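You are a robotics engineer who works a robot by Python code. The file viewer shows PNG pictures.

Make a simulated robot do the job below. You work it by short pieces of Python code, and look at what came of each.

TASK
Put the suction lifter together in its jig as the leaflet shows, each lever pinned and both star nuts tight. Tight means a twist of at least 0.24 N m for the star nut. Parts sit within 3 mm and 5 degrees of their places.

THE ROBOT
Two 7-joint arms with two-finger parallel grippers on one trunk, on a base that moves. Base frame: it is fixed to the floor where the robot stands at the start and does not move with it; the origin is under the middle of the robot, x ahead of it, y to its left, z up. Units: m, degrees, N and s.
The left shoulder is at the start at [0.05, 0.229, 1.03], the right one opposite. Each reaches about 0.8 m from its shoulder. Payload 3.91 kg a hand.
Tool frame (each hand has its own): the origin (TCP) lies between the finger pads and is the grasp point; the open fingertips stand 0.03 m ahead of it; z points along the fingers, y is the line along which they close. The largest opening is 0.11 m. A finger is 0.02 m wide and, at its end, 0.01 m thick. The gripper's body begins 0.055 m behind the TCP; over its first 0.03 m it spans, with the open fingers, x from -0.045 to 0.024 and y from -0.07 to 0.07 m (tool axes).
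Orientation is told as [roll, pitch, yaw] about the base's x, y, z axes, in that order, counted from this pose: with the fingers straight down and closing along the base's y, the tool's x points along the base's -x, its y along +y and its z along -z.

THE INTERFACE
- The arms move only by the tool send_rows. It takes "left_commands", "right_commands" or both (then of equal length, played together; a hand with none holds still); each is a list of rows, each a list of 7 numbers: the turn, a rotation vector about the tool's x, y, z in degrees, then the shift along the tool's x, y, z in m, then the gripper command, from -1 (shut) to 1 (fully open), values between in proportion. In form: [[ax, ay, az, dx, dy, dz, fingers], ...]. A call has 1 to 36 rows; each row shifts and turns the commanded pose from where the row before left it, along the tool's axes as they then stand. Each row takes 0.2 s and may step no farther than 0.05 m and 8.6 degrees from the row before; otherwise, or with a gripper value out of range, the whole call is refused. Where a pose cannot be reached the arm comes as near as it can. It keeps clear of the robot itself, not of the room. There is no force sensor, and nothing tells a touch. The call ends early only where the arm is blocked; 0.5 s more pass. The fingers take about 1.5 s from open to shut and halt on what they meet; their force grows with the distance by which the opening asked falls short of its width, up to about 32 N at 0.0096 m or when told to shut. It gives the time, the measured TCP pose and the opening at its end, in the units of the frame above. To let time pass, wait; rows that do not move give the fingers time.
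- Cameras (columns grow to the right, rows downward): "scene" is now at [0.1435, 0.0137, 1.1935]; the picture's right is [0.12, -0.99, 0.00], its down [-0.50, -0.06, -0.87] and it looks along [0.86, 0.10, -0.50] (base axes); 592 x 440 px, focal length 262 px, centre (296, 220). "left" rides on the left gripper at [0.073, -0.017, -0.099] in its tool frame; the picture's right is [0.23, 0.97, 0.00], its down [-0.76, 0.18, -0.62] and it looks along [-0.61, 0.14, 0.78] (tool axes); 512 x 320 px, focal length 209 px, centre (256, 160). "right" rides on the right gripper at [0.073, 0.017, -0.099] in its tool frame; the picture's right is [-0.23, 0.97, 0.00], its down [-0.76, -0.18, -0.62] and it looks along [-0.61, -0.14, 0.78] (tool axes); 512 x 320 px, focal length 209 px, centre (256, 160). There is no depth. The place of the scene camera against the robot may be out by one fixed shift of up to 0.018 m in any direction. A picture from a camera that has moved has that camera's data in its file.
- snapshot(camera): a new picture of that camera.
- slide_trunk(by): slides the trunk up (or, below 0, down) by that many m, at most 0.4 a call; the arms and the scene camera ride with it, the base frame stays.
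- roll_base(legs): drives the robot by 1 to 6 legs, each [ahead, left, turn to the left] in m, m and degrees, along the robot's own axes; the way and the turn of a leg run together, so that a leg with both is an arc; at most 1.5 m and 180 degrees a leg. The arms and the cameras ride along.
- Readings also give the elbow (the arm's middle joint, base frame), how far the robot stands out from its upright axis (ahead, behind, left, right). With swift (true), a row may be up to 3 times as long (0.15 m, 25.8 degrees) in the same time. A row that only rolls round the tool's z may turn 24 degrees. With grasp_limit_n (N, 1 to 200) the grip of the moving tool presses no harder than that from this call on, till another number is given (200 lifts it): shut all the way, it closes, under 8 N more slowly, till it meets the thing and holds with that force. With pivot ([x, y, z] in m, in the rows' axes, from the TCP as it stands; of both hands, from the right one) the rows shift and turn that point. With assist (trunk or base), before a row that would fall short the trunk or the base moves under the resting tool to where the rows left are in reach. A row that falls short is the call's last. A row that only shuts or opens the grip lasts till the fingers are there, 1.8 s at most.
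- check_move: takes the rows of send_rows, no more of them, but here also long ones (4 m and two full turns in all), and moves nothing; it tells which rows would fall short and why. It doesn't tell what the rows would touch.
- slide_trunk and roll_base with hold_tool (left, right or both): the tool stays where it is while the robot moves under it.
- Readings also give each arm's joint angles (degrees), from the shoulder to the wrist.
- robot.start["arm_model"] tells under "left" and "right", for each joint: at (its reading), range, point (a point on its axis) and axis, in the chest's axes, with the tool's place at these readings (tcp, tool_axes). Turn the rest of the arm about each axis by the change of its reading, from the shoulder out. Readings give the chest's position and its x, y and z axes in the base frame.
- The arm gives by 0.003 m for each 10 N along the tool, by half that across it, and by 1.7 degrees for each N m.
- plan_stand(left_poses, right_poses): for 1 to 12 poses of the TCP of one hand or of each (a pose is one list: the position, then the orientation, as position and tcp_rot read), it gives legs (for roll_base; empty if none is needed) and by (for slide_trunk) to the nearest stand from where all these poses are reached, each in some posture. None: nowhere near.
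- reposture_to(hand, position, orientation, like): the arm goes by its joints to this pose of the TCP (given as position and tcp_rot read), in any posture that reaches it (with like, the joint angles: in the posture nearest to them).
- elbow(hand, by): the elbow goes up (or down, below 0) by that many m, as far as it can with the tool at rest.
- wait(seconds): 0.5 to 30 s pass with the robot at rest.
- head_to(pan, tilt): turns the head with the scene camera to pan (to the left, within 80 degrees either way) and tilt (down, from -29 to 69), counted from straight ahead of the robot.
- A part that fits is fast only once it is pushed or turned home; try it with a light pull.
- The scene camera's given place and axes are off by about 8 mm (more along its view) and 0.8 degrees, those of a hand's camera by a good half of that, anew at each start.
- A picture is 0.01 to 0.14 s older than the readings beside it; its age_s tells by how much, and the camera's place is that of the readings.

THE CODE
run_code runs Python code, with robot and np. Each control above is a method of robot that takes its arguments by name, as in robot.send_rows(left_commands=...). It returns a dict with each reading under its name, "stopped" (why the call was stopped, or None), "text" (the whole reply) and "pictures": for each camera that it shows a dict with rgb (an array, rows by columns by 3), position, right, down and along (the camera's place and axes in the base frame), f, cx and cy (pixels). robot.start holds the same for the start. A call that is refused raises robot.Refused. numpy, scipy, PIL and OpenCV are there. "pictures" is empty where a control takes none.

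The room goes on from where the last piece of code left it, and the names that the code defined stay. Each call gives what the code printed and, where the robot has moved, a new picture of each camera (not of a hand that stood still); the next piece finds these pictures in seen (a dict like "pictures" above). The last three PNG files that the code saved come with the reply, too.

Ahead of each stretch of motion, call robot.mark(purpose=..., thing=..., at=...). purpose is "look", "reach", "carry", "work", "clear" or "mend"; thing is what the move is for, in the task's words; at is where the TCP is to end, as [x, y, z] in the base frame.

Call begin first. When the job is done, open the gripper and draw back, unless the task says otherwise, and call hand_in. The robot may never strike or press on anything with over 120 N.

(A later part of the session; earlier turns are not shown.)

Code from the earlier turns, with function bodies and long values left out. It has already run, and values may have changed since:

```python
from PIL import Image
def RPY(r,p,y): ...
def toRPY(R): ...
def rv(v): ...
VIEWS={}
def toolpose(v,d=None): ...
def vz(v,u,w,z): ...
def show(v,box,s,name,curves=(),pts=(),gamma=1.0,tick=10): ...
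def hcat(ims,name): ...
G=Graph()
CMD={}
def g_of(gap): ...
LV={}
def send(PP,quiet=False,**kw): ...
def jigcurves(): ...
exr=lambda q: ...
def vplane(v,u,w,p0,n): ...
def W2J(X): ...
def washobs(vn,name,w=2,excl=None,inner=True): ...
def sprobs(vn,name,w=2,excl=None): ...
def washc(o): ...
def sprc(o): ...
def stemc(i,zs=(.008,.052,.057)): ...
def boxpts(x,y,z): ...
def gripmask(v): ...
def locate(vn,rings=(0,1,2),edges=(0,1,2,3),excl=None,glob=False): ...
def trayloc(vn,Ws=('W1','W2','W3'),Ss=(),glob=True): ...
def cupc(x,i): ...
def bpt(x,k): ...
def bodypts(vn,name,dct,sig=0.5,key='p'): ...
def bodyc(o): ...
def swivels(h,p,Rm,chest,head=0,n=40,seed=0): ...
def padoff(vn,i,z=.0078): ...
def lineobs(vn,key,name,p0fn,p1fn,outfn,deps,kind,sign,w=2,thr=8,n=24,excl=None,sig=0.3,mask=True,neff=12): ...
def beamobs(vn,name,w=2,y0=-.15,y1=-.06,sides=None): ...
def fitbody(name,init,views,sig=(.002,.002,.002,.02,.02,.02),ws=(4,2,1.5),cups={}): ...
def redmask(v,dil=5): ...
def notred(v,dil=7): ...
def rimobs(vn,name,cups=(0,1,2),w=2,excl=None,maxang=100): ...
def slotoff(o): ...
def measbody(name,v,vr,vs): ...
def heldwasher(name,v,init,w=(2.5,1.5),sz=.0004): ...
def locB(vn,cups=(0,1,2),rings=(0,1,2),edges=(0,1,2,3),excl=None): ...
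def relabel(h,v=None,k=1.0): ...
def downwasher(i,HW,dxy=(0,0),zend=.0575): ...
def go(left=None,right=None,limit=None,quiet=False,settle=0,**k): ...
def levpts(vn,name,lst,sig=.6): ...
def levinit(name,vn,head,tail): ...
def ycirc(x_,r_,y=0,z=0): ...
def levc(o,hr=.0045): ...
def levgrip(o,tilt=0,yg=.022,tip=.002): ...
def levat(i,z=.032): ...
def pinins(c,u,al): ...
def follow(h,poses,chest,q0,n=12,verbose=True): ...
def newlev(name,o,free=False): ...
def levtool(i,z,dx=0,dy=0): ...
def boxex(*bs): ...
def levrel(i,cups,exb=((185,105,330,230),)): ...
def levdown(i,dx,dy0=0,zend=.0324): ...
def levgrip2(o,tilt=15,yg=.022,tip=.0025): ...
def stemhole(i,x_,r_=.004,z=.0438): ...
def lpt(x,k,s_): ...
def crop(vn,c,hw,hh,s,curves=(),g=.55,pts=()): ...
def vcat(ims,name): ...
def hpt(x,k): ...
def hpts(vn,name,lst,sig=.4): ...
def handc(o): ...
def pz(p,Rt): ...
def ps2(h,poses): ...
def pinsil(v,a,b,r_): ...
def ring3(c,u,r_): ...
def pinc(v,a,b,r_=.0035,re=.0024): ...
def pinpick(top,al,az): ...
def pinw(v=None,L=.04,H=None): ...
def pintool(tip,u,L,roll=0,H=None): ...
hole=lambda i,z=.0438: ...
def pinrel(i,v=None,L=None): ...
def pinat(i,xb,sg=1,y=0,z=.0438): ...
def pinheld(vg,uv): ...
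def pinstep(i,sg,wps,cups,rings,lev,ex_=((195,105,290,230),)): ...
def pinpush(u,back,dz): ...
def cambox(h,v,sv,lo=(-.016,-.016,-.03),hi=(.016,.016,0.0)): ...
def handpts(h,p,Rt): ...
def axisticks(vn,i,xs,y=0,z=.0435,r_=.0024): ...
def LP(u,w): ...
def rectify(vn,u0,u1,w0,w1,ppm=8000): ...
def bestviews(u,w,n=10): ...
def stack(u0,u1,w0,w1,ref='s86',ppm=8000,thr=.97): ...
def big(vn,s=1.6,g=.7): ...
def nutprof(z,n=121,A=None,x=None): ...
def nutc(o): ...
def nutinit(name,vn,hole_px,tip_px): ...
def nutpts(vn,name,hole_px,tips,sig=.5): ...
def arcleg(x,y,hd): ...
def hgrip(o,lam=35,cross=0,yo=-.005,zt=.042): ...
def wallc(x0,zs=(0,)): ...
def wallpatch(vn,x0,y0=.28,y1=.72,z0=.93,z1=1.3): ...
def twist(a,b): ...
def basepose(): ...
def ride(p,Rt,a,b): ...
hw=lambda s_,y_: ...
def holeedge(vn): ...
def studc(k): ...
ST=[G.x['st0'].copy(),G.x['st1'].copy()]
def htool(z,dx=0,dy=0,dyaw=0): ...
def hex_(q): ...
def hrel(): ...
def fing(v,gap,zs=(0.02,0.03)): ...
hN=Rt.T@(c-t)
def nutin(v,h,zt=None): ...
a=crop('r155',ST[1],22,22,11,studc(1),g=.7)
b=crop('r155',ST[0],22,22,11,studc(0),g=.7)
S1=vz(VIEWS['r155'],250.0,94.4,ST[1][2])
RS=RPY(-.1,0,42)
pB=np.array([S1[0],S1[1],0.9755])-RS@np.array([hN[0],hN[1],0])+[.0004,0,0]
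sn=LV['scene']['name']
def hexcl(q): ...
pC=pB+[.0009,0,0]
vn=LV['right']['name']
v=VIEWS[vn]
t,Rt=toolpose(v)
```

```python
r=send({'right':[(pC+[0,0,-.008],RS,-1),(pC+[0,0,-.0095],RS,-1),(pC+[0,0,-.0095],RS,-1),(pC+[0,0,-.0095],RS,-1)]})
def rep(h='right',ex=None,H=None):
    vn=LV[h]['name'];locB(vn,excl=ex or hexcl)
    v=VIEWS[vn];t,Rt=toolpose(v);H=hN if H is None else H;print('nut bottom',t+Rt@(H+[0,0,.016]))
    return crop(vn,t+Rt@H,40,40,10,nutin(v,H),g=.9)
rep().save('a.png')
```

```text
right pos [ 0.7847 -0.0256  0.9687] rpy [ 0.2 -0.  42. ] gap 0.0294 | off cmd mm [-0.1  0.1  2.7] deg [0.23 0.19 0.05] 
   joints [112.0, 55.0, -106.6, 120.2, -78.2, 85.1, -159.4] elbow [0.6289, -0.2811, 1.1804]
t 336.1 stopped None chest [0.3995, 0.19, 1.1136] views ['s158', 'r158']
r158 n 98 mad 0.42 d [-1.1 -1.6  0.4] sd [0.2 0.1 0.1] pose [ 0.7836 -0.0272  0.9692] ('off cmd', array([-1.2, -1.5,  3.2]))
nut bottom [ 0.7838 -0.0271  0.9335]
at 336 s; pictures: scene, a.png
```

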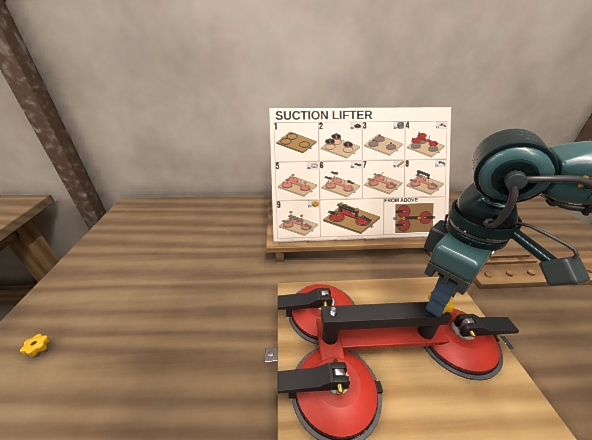

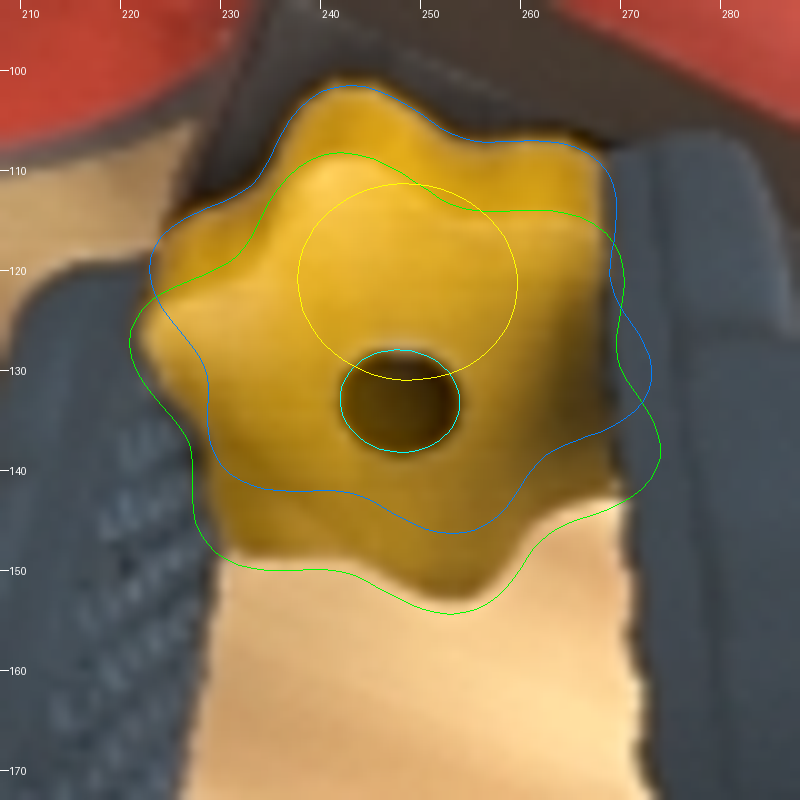

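```python
def roll(h,deg,dz=0,H=None,g=None,step=20,settle=1,ease=True,quiet=False,**kw):
    """turn clockwise (deg>0) about the vertical through the nut's axis"""
    p,R,g0=CMD[h];g=g0 if g is None else g;H=np.zeros(3) if H is None else H
    c=p+R@H
    N=int(np.ceil(abs(deg)/step))+(1 if ease and abs(deg)>step else 0)
    u=np.arange(1,N+1)/N
    if ease and N>2:
        a=1/N;u=np.where(u<a,u*u/(2*a),np.where(u>1-a,1-a-(1-u)**2/(2*a),u-a/2))/(1-a)
    rows=[]
    for s in u:
        Rn=R@rv(np.radians([0,0,deg*s]));rows.append((p+[0,0,dz*s],Rn,g))
    return send({h:rows+[rows[-1]]*settle},quiet,**kw)
CMD['right'][1]
robot.mark(purpose='work',thing='star nut',at=[float(x) for x in (pC+[0,0,-.0135])])
r=roll('right',160,-.0008)
print([l for l in r['text'].split('\n') if 'allow' in l])
rep().save('a.png')
```

```text
right pos [ 0.7839 -0.0267  0.9685] rpy [   0.1   -0.1 -117.9] gap 0.0294 | off cmd mm [-0.9 -1.   3.3] deg [-0.04 -0.04  0.09] 
   joints [121.4, 52.7, -117.2, 120.2, -74.8, 79.9, -0.7] elbow [0.6229, -0.279, 1.2092]
t 338.7 stopped None chest [0.3993, 0.1898, 1.109] views ['s159', 'r159']
["right joints allow a turn about the tool's z of: [180.0, -170.0]"]
r159 n 97 mad 0.31 d [0.2 0.5 0.4] sd [0.2 0.2 0.1] pose [ 0.7841 -0.0261  0.9688] ('off cmd', array([-0.6, -0.5,  3.6]))
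nut bottom [ 0.784  -0.0262  0.9332]
at 339 s; pictures: scene, right, a.png
```

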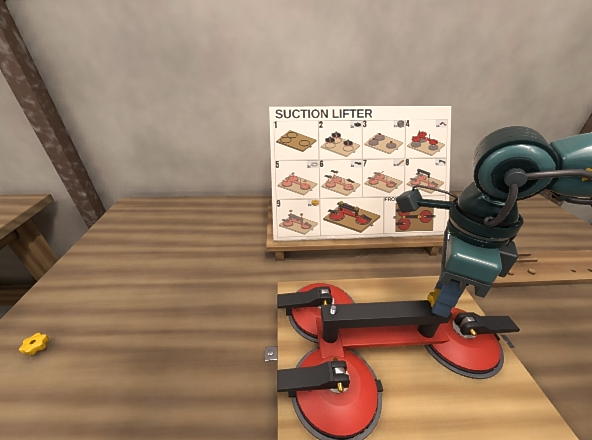

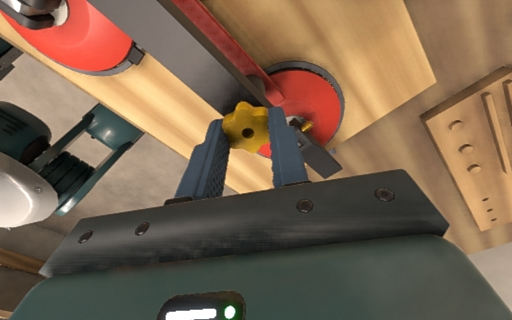

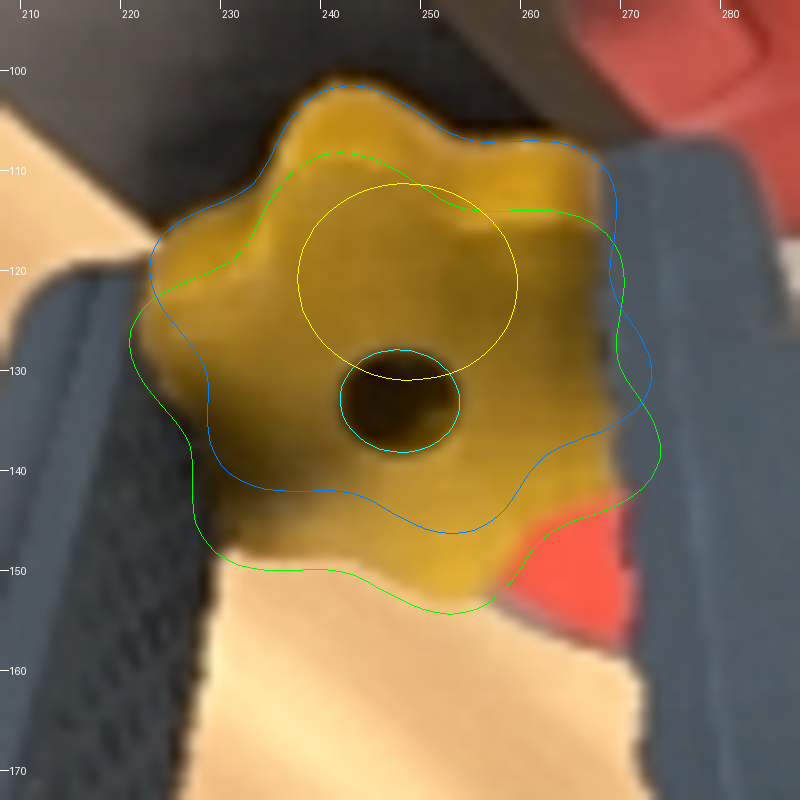

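```python
CMD_shift=np.array([-.0004,-.0004,0])
def roll(h,deg,dz=0,g=None,step=22,settle=1,ease=True,quiet=False,dxy=(0,0),**kw):
    """turn clockwise (deg>0) about the tool's axis"""
    p,R,g0=CMD[h];g=g0 if g is None else g
    N=int(np.ceil(abs(deg)/step))+(1 if ease and abs(deg)>step else 0)
    u=np.arange(1,N+1)/N
    if ease and N>2:
        a=1/N;u=np.where(u<a,u*u/(2*a),np.where(u>1-a,1-a-(1-u)**2/(2*a),u-a/2))/(1-a)
    rows=[(p+np.array([dxy[0],dxy[1],dz])*s,R@rv(np.radians([0,0,deg*s])),g) for s in u]
    return send({h:rows+[rows[-1]]*settle},quiet,**kw)
r=roll('right',160,-.0002,dxy=(-.0004,-.0004))
print([l for l in r['text'].split('\n') if 'allow' in l])
rep().save('a.png')
```

```text
right pos [ 0.7847 -0.0258  0.9687] rpy [ 0.1  0.1 82.4] gap 0.0294 | off cmd mm [0.3 0.3 3.7] deg [0.   0.16 0.4 ] 
   joints [126.9, 50.4, -124.8, 120.2, -72.3, 75.1, 157.8] elbow [0.6252, -0.2666, 1.2288]
t 341.1 stopped None chest [0.3992, 0.1891, 1.113] views ['s160', 'r160']
["right joints allow a turn about the tool's z of: [20.0, -330.0]"]
r160 n 95 mad 0.27 d [-0.9 -1.  -0.9] sd [0.2 0.2 0.1] pose [ 0.7838 -0.0268  0.9678] ('off cmd', array([-0.6, -0.7,  2.8]))
nut bottom [ 0.784  -0.0268  0.9321]
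at 341 s; pictures: scene, right, a.png
```

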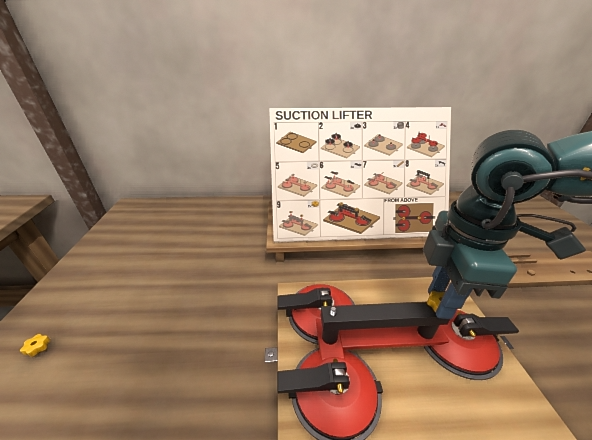

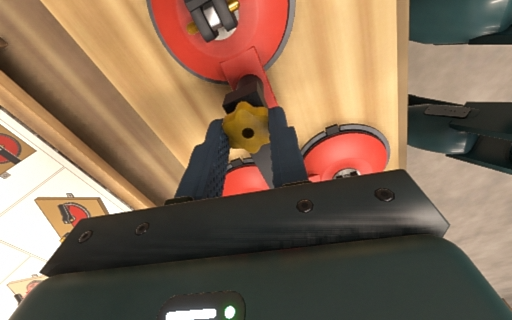

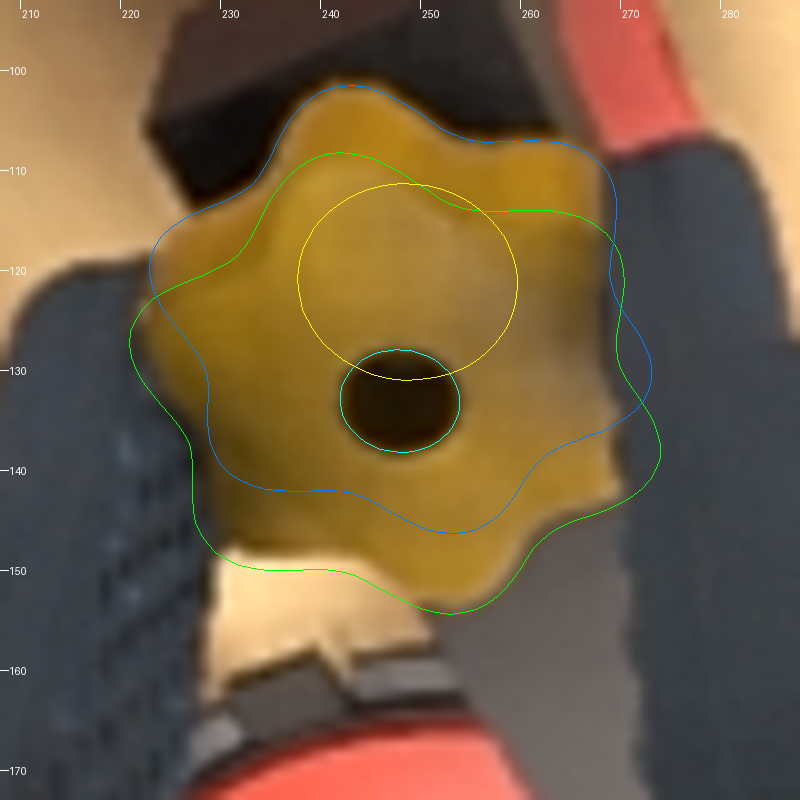

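```python
ims=[]
for k in(158,159,160):
    sn='s%d'%k;vn='r%d'%k
    locate(sn,rings=(0,1,2),excl=lambda q,v=VIEWS[sn]:notred(v,3)(q))
    ims.append(crop(sn,ST[1],22,22,11,nutin(VIEWS[vn],hN)+handc(G.x['HJ']),g=.6))
hcat(ims,'a.png')
ims=[crop('s%d'%k,ST[1],22,22,11,g=.6) for k in(158,159,160)];hcat(ims,'b.png')
show('r160',(60,0,500,200),3.2,'c.png',jigcurves()+handc(G.x['HJ']),gamma=.7)
```

```text
s158 n 184 mad 0.42 d [ 0.   0.7 -0.5] sd [0.4 0.4 0.4] pose [0.5405 0.1891 1.2665] 
s159 n 181 mad 0.40 d [-0.1  0.8 -0.5] sd [0.4 0.4 0.4] pose [0.5399 0.1889 1.2632] 
s160 n 179 mad 0.40 d [ 0.   0.7 -0.6] sd [0.4 0.4 0.4] pose [0.5405 0.1891 1.2664]
at 341 s; pictures: a.png, b.png, c.png
```

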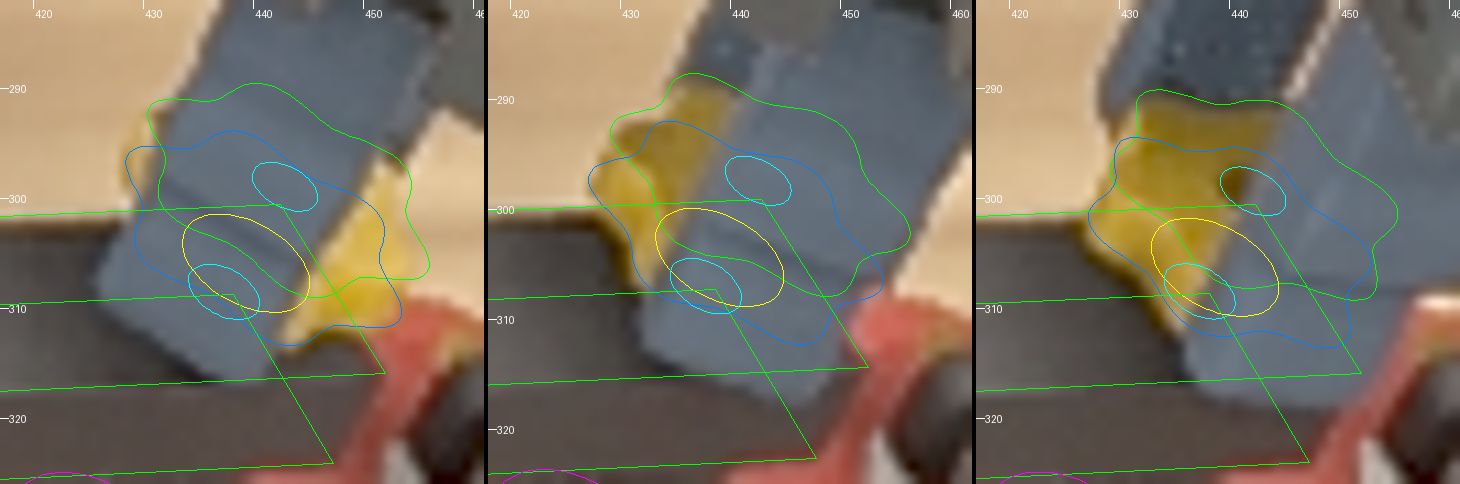

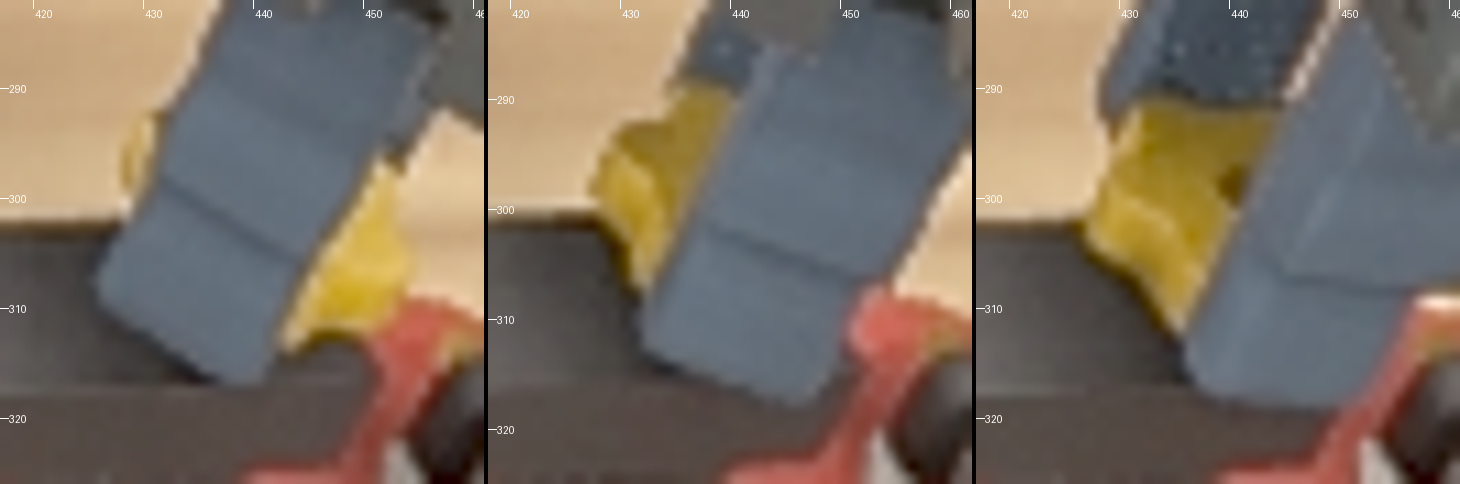

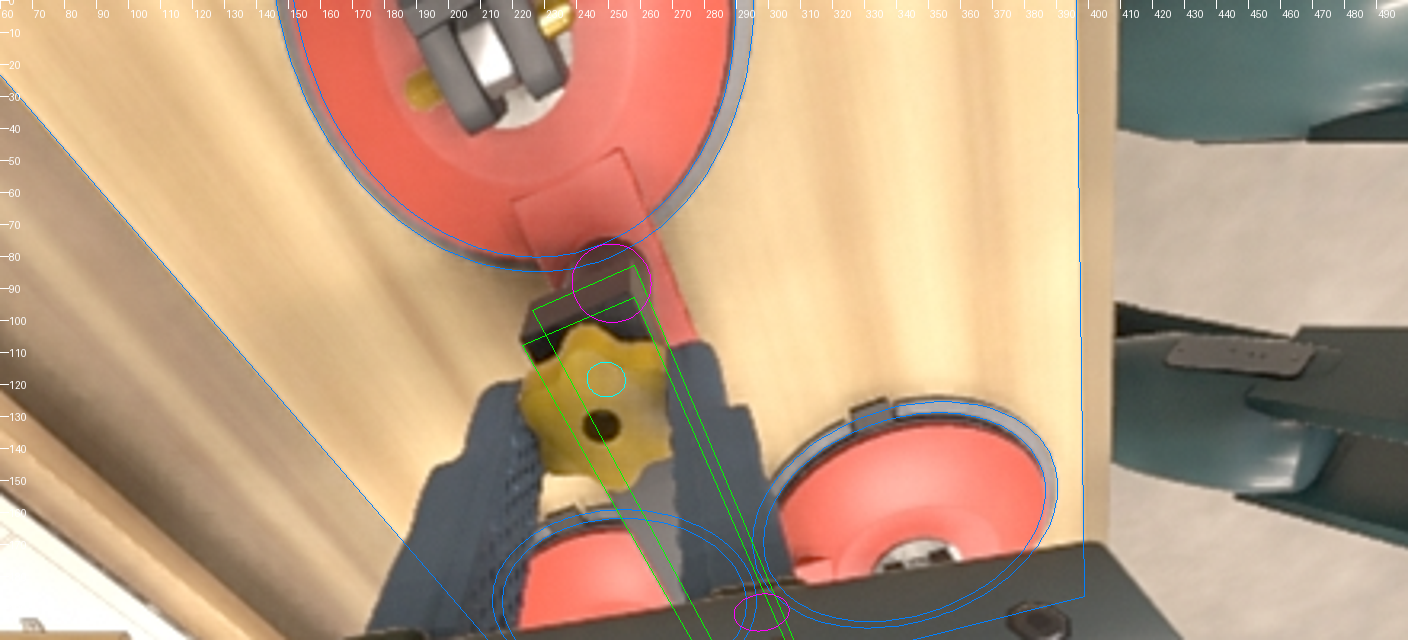

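```python
p,R,g=CMD['right'];pp=np.array([p[0],p[1],.9705])
r=send({'right':[((p+pp)/2,R,-1),(pp,R,-1),(pp,R,-1),(pp,R,-1)]})
rep().save('a.png')
```

```text
right pos [ 0.7847 -0.0257  0.969 ] rpy [ 0.1  0.2 82.4] gap 0.0294 | off cmd mm [ 0.4  0.4 -1.5] deg [-0.06  0.2   0.4 ] 
   joints [127.0, 50.4, -124.7, 120.3, -72.3, 75.2, 157.9] elbow [0.6252, -0.2666, 1.2288]
t 342.3 stopped None chest [0.4004, 0.19, 1.113] views ['s161', 'r161']
r161 n 95 mad 0.27 d [-0.9 -0.9 -0.9] sd [0.2 0.2 0.1] pose [ 0.7838 -0.0266  0.9681] ('off cmd', array([-0.6, -0.6, -2.4]))
nut bottom [ 0.784  -0.0267  0.9324]
at 342 s; pictures: scene, a.png
```

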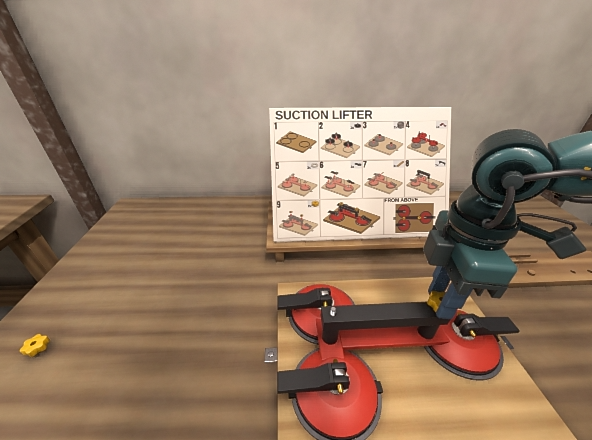

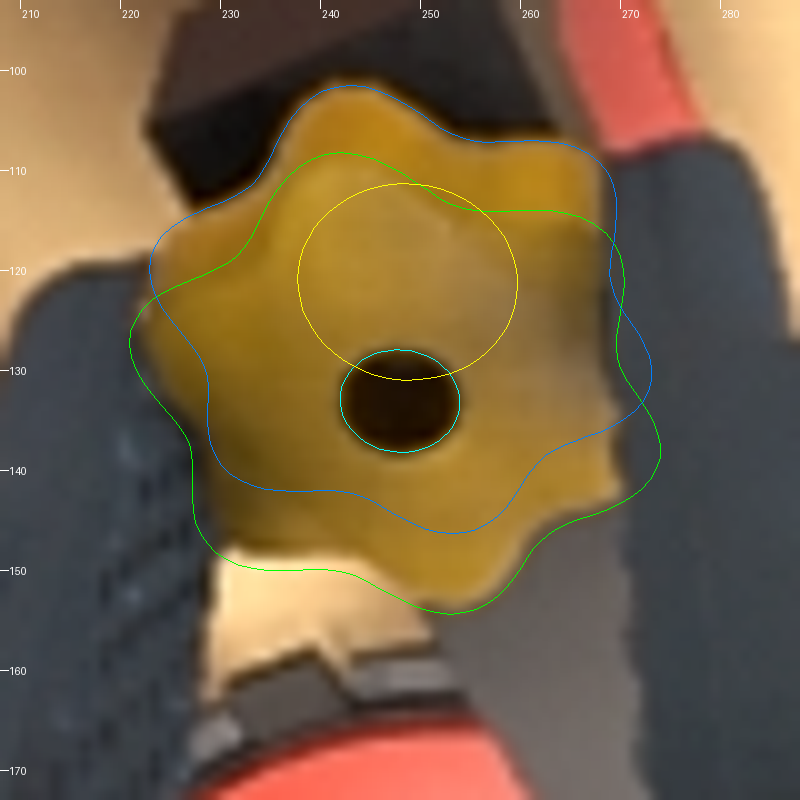

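```python
def rollrows(p,R,g,deg,d=(0,0,0),step=23.5):
    N=int(np.ceil(abs(deg)/step))+1;u=np.arange(1,N+1)/N;a=1/N
    if N>2: u=np.where(u<a,u*u/(2*a),np.where(u>1-a,1-a-(1-u)**2/(2*a),u-a/2))/(1-a)
    return [(p+np.array(d)*s,R@rv(np.radians([0,0,deg*s])),g) for s in u]
gO=g_of(.047)
p,R,g=CMD['right']
rows=[(p,R,gO)]+rollrows(p,R,gO,-300,(0,0,-.0022));rows+=[rows[-1]]
r=send({'right':rows})
print([l for l in r['text'].split('\n') if 'allow' in l])
rep().save('a.png')
```

```text
right pos [ 0.7847 -0.026   0.9684] rpy [-0.  -0.  22.1] gap 0.0467 | off cmd mm [0.3 0.  0.1] deg [0.08 0.03 0.09] 
   joints [110.7, 55.1, -105.5, 120.4, -79.1, 85.5, -139.1] elbow [0.63, -0.2851, 1.1751]
t 346.4 stopped None chest [0.4004, 0.1896, 1.1151] views ['s162', 'r162']
["right joints allow a turn about the tool's z of: [320.0, -30.0]"]
r162 n 55 mad 0.35 d [-1.1  0.1 -0.2] sd [0.2 0.2 0.2] pose [ 0.7836 -0.0259  0.9682] ('off cmd', array([-0.8,  0.2, -0.1]))
nut bottom [ 0.7838 -0.0261  0.9325]
at 346 s; pictures: scene, right, a.png
```

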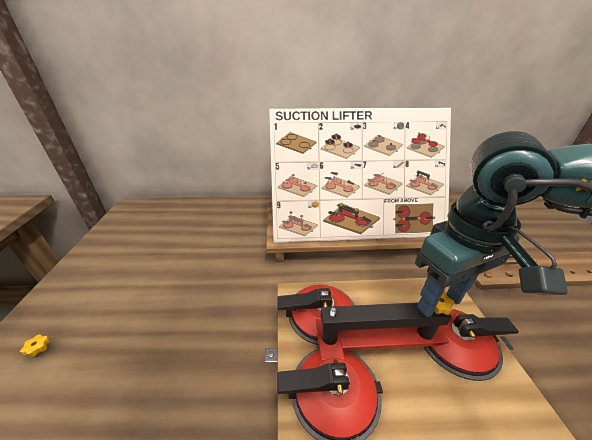

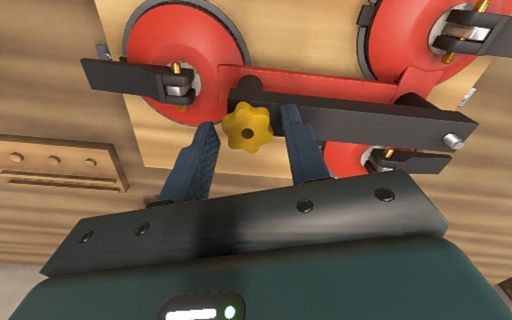

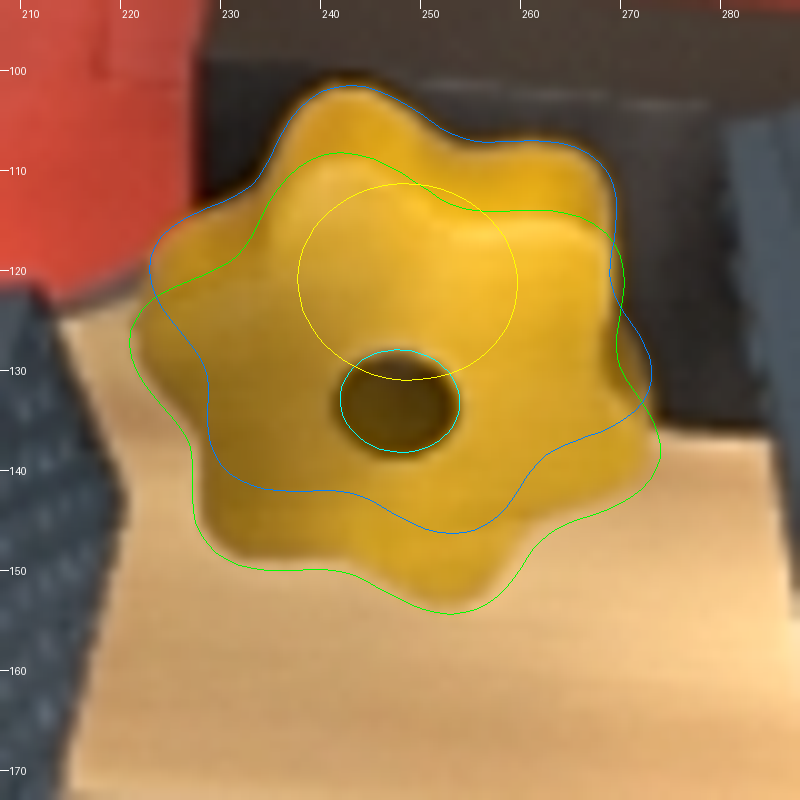

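```python
p,R,g=CMD['right']
rows=[(p,R,-1)]+rollrows(p,R,-1,300,(0,0,-.0012));rows+=[rows[-1]]
r=send({'right':rows},grasp_limit_n=16)
print([l for l in r['text'].split('\n') if 'allow' in l])
rep().save('a.png')
```

```text
right pos [ 0.7839 -0.0258  0.9664] rpy [-0.1  0.  81.9] gap 0.0298 | off cmd mm [-0.5  0.3 -0.7] deg [ 0.06  0.01 -0.12] 
   joints [126.8, 50.5, -124.9, 120.4, -72.6, 74.9, 158.5] elbow [0.6215, -0.2711, 1.2308]
t 350.7 stopped None chest [0.4001, 0.1894, 1.1135] views ['s163', 'r163']
["right joints allow a turn about the tool's z of: [20.0, -330.0]"]
r163 n 95 mad 0.17 d [-0.2 -1.1  0.7] sd [0.2 0.2 0.1] pose [ 0.7836 -0.0268  0.9671] ('off cmd', array([-0.7, -0.8, -0. ]))
nut bottom [ 0.784  -0.0268  0.9314]
at 351 s; pictures: scene, right, a.png
```

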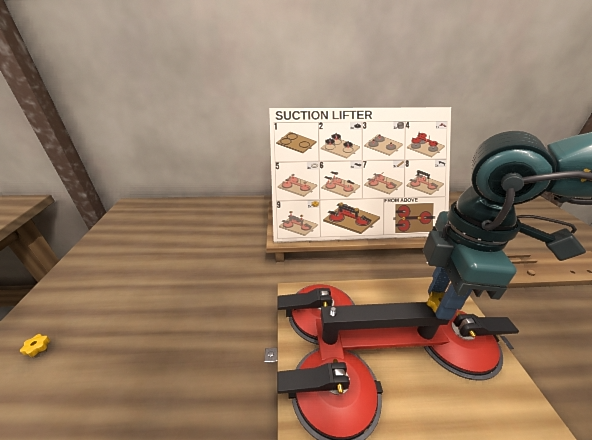

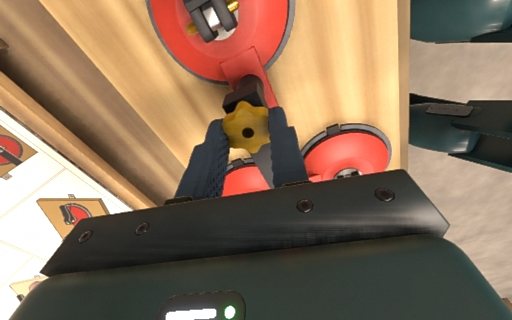

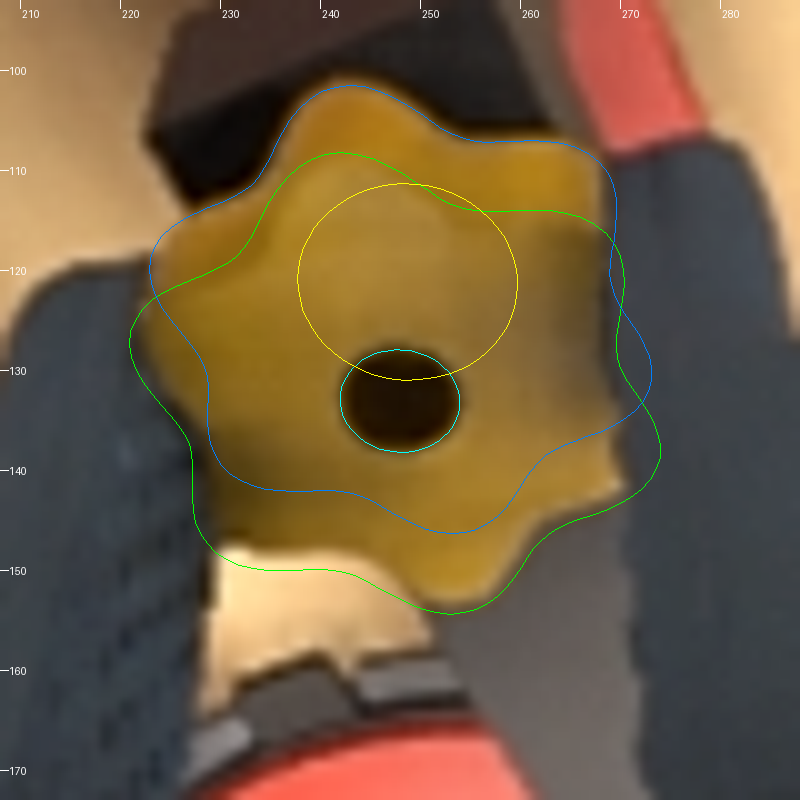

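```python
def stroke(h,deg=300,back=300,lim=16):
    p,R,g=CMD[h]
    rows=[(p,R,gO)]+rollrows(p,R,gO,-back);p,R,_=rows[-1]
    rows+=[(p,R,gO),(p,R,-1)]+rollrows(p,R,-1,deg,(0,0,-.00125*deg/360));rows+=[rows[-1]]
    return send({h:rows},grasp_limit_n=lim)
ims=[]
for i in range(3):
    r=stroke('right');ims.append(rep())
    if abs(r['right_finger_gap']-.0298)>.0006: print('gap changed');break
hcat([im.resize((500,500)) for im in ims],'a.png')
```

```text
right pos [ 0.7836 -0.0263  0.9654] rpy [-0.   0.1 82.1] gap 0.0298 | off cmd mm [-0.8 -0.2 -0.6] deg [0.02 0.03 0.13] 
   joints [126.0, 50.9, -123.8, 120.4, -73.0, 75.6, 158.5] elbow [0.6224, -0.273, 1.2241]
t 361.5 stopped None chest [0.4006, 0.1888, 1.1114] views ['s164', 'r164']
r164 n 95 mad 0.28 d [ 0.  -0.6  0.7] sd [0.2 0.2 0.1] pose [ 0.7836 -0.0269  0.9661] ('off cmd', array([-0.7, -0.8,  0. ]))
nut bottom [ 0.7839 -0.0269  0.9304]
right pos [ 0.784  -0.0255  0.9653] rpy [-0.1  0.  82. ] gap 0.0298 | off cmd mm [-0.4  0.6  0.3] deg [ 0.02 -0.01  0.04] 
   joints [126.1, 50.7, -124.3, 120.5, -73.1, 75.1, 158.6] elbow [0.6239, -0.2711, 1.226]
t 369.9 stopped None chest [0.3994, 0.1884, 1.1136] views ['s165', 'r165']
r165 n 95 mad 0.19 d [-0.3 -1.2 -0.3] sd [0.2 0.2 0.1] pose [ 0.7837 -0.0267  0.965 ] ('off cmd', array([-0.7, -0.6, -0. ]))
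nut bottom [ 0.784  -0.0267  0.9294]
right pos [ 0.7838 -0.0263  0.9632] rpy [-0.1 -0.1 82.6] gap 0.0298 | off cmd mm [-0.6 -0.2 -0.8] deg [ 0.11 -0.04  0.61] 
   joints [124.8, 51.3, -123.1, 120.6, -73.9, 75.7, 158.2] elbow [0.6231, -0.2716, 1.2199]
t 378.2 stopped None chest [0.3994, 0.1884, 1.1137] views ['s166', 'r166']
r166 n 95 mad 0.21 d [-0.2 -0.9  0.2] sd [0.2 0.2 0.1] pose [ 0.7836 -0.0272  0.9634] ('off cmd', array([-0.8, -1.1, -0.5]))
nut bottom [ 0.7839 -0.0271  0.9278]
at 378 s; pictures: scene, right, a.png
```

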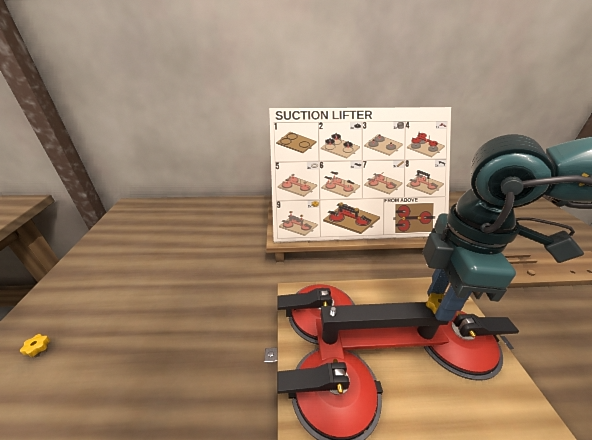

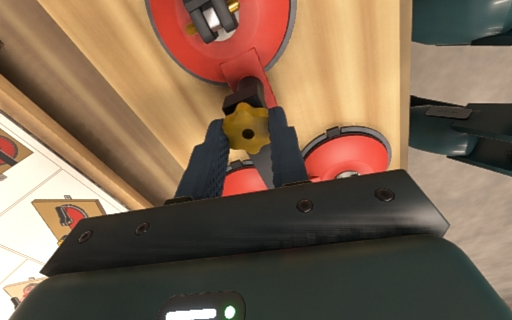

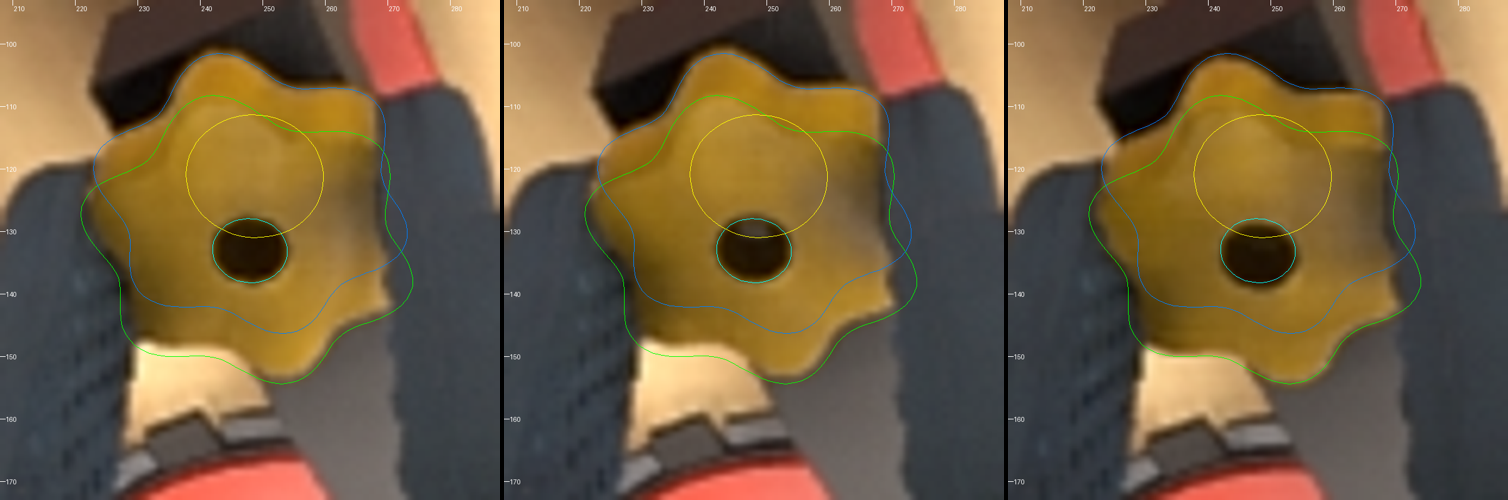

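```python
import cv2
def relpose(va,vb,mask=None):
    a=cv2.cvtColor(VIEWS[va]['rgb'],cv2.COLOR_RGB2GRAY);b=cv2.cvtColor(VIEWS[vb]['rgb'],cv2.COLOR_RGB2GRAY)
    m=np.zeros(a.shape,np.uint8);yy,xx=np.mgrid[:a.shape[0],:a.shape[1]];m[~(mask or hexcl)(np.stack([xx.ravel(),yy.ravel()],1)).reshape(a.shape)]=255
    p=cv2.goodFeaturesToTrack(a,200,.02,6,mask=m);q,s,e=cv2.calcOpticalFlowPyrLK(a,b,p,None,winSize=(15,15))
    return p[s.ravel()==1,0],q[s.ravel()==1,0]
for vn in('r160','r161','r163','r164','r165','r166'):
    v=VIEWS[vn];t,Rt=toolpose(v);print(vn,toRPY(Rt).round(2),np.degrees(v['d'][3:]).round(2),np.degrees(G.sd['v_'+vn][3:]).round(2))
hcat([show(vn,(215,95,285,160),7,None,gamma=.6) for vn in('r164','r165','r166')],'a.png')
hcat([crop(sn,ST[1],22,22,11,g=.6) for sn in('s164','s165','s166')],'b.png')
a=VIEWS['r165']['rgb'].astype(float);b=VIEWS['r166']['rgb'].astype(float)
Image.fromarray(np.clip(128+2*(b-a),0,255).astype(np.uint8)).resize((1024,640)).save('c.png')
```

```text
Traceback (most recent call last):
  File "code210", line 8, in <module>
    v=VIEWS[vn];t,Rt=toolpose(v);print(vn,toRPY(Rt).round(2),np.degrees(v['d'][3:]).round(2),np.degrees(G.sd['v_'+vn][3:]).round(2))
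                                                                                                        ~~~~^^^^^^^^^
KeyError: 'v_r160'
at 378 s; pictures: none, as the robot has not moved
```

```python
for vn in('r160','r161','r163','r164','r165','r166'):
    v=VIEWS[vn];t,Rt=toolpose(v);print(vn,toRPY(Rt).round(2),np.degrees(v['d'][3:]).round(2))
hcat([show(vn,(215,95,285,160),7,None,gamma=.6) for vn in('r164','r165','r166')],'a.png')
hcat([crop(sn,ST[1],22,22,11,g=.6) for sn in('s164','s165','s166')],'b.png')
a=VIEWS['r165']['rgb'].astype(float);b=VIEWS['r166']['rgb'].astype(float)
Image.fromarray(np.clip(128+2*(b-a),0,255).astype(np.uint8)).resize((1024,640)).save('c.png')
```

```text
r160 [ 0.05  0.1  82.31] [-0.02 -0.03 -0.09]
r161 [ 0.1   0.15 82.3 ] [-0.   -0.02 -0.1 ]
r163 [-0.1   0.02 81.85] [-0.02 -0.04 -0.03]
r164 [-0.09  0.05 82.01] [-0.01 -0.05 -0.12]
r165 [-0.12  0.05 81.97] [-0.01 -0.03 -0.07]
r166 [-0.14 -0.04 82.47] [-0.02 -0.03 -0.13]
at 378 s; pictures: a.png, b.png, c.png
```

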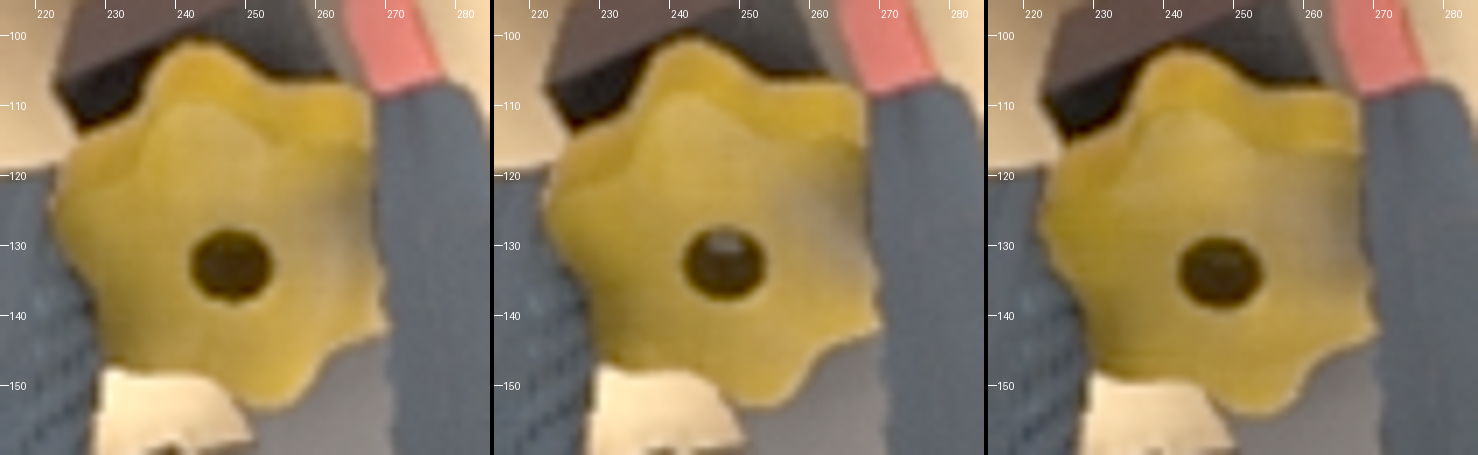

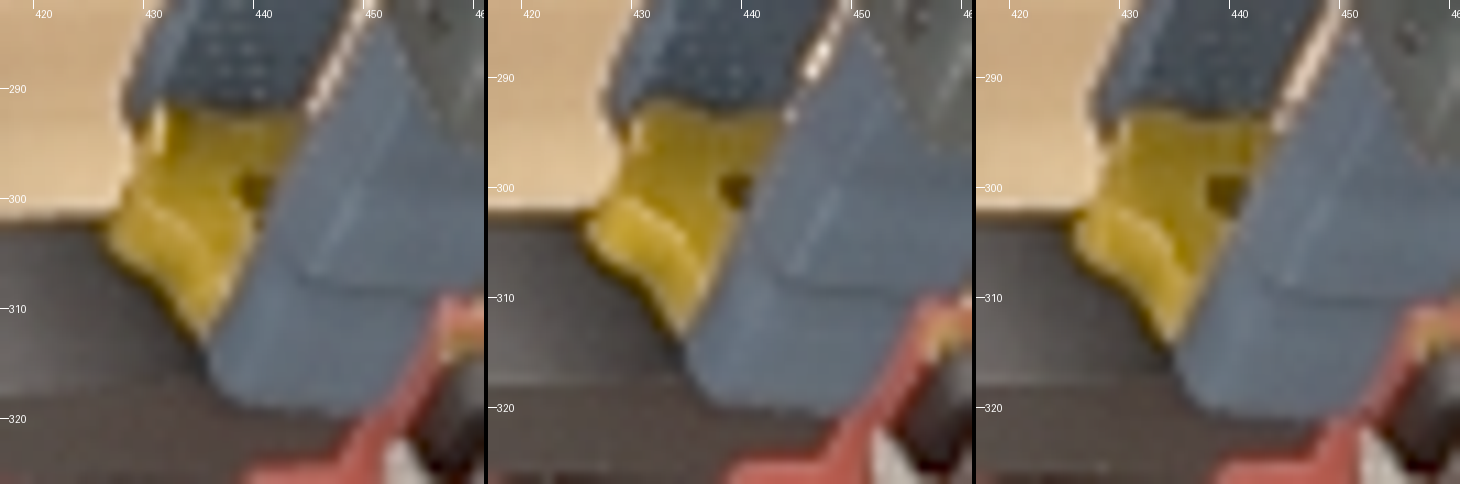

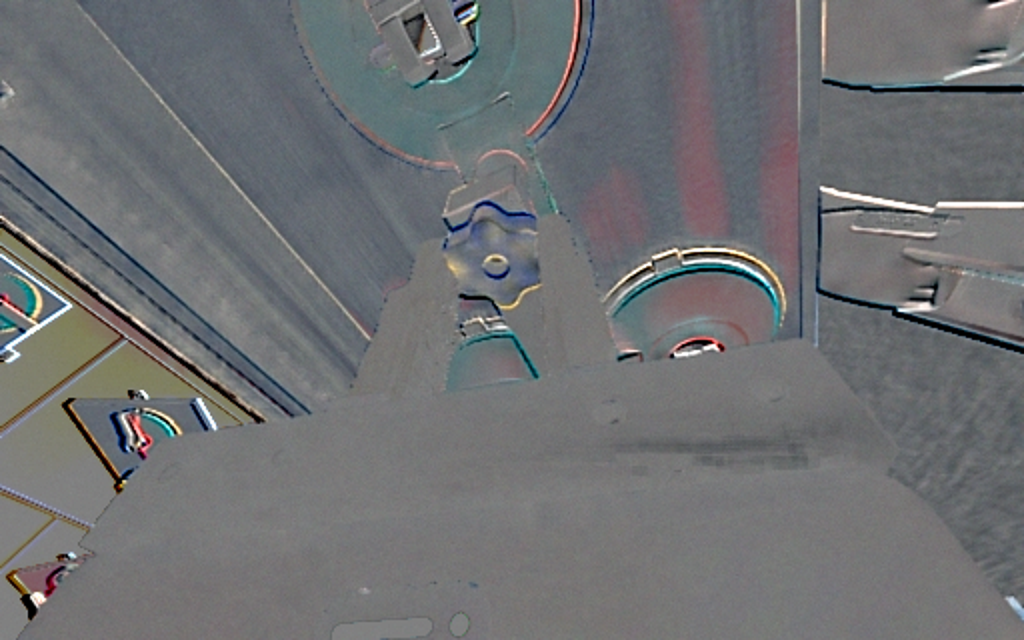

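```python
from scipy import ndimage as ndi
def holec(vn,u=248,w=133):
    a=VIEWS[vn]['rgb'].astype(float)[w-12:w+13,u-12:u+13];s=a[...,0]+a[...,1]-1.0*a[...,2]
    ring=np.median(np.concatenate([s[3],s[-4],s[:,3],s[:,-4]]));lo=np.percentile(s,4)
    m=np.clip((ring*.8-s)/(ring*.8-lo*1.2-5),0,1);yy,xx=np.mgrid[:25,:25];m*=((xx-12)**2+(yy-12)**2<81)
    return np.array([(m*xx).sum()/m.sum()+u-12+.5,(m*yy).sum()/m.sum()+w-12+.5]),m.sum()
def zon(v,q,xy):
    zs=np.linspace(.935,.96,251);P=np.array([vz(v,q[0],q[1],z) for z in zs]);d=np.linalg.norm(P[:,:2]-xy,axis=1);return zs[d.argmin()],d.min()
def nutyaw(vn,q):
    v=VIEWS[vn];a=v['rgb'].astype(float);Y=(a[...,0]+a[...,1])/2-a[...,2]
    return Y
for vn in('r157','r158','r159','r160','r161','r162','r163','r164','r165','r166'):
    q,n=holec(vn);print(vn,q.round(2),round(n),zon(VIEWS[vn],q,np.array([.7839,-.0268])))
def mask(vn):
    a=VIEWS[vn]['rgb'].astype(float)[95:160,215:280];return np.clip(((a[...,0]+a[...,1])/2-a[...,2])/(a.sum(2)+10)*6,0,1)
A=np.stack([mask('r165'),mask('r166'),mask('r164')],2)
Image.fromarray((A*255).astype(np.uint8)).resize((780,780),Image.BICUBIC).save('a.png')
```

```text
r157 [248.54 133.27] 89 (np.float64(0.949), np.float64(3.185515878451101e-05))
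r158 [248.53 133.26] 89 (np.float64(0.9491), np.float64(2.1298427304948164e-05))
r159 [247.4  132.94] 85 (np.float64(0.9482), np.float64(0.0008437733559633592))
r160 [248.02 133.13] 90 (np.float64(0.9482), np.float64(0.00010846067021439043))
r161 [248.02 133.13] 89 (np.float64(0.9487), np.float64(2.3276449739633405e-05))
r162 [247.27 133.52] 102 (np.float64(0.9489), np.float64(0.0002189962360233469))
r163 [248.02 132.9 ] 90 (np.float64(0.9471), np.float64(2.7592968088925914e-05))
r164 [248.08 133.  ] 89 (np.float64(0.9461), np.float64(1.823181683417907e-05))
r165 [247.95 132.82] 87 (np.float64(0.9452), np.float64(4.7922680937660024e-05))
r166 [248.15 134.04] 91 (np.float64(0.9443), np.float64(2.2859873050518716e-05))
at 378 s; pictures: a.png
```

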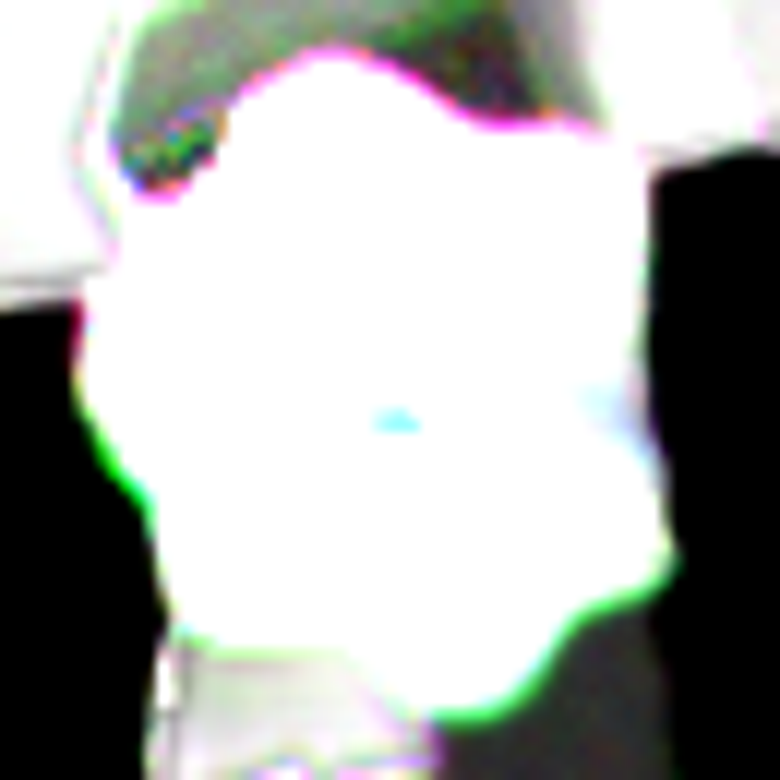

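```python
p,R,g=CMD['right']
rows=[(p,R@rv(np.radians([0,0,a])),-1) for a in(4,8,8,8)]
r=send({'right':rows})
im=rep();vn=LV['right']['name'];v=VIEWS[vn];t,Rt=toolpose(v);print('yaw',toRPY(Rt).round(2),'cmd',toRPY(CMD['right'][1]).round(2))
q,n=holec(vn);print(q,zon(v,q,np.array([.7839,-.0268])))
hcat([show(x,(215,95,285,160),7,None,nutin(VIEWS[x],hN)[:2],gamma=.6) for x in('r165','r166',vn)],'a.png')
```

```text
right pos [ 0.7836 -0.027   0.9629] rpy [-0.1 -0.1 74.4] gap 0.0298 | off cmd mm [-0.7 -0.9 -1.1] deg [ 0.13 -0.01  0.37] 
   joints [126.0, 50.8, -124.6, 120.6, -73.4, 74.7, 166.1] elbow [0.6248, -0.2712, 1.2265]
t 379.2 stopped None chest [0.3994, 0.1884, 1.1141] views ['s167', 'r167']
r167 n 109 mad 0.29 d [-0.2 -0.4  0.7] sd [0.2 0.2 0.1] pose [ 0.7834 -0.0273  0.9635] ('off cmd', array([-0.9, -1.3, -0.4]))
nut bottom [ 0.7838 -0.0273  0.9279]
yaw [-0.11 -0.08 74.37] cmd [-0.08  0.05 74.  ]
[248.2205 134.1036] (np.float64(0.9442), np.float64(2.663500873354544e-05))
at 379 s; pictures: scene, right, a.png
```

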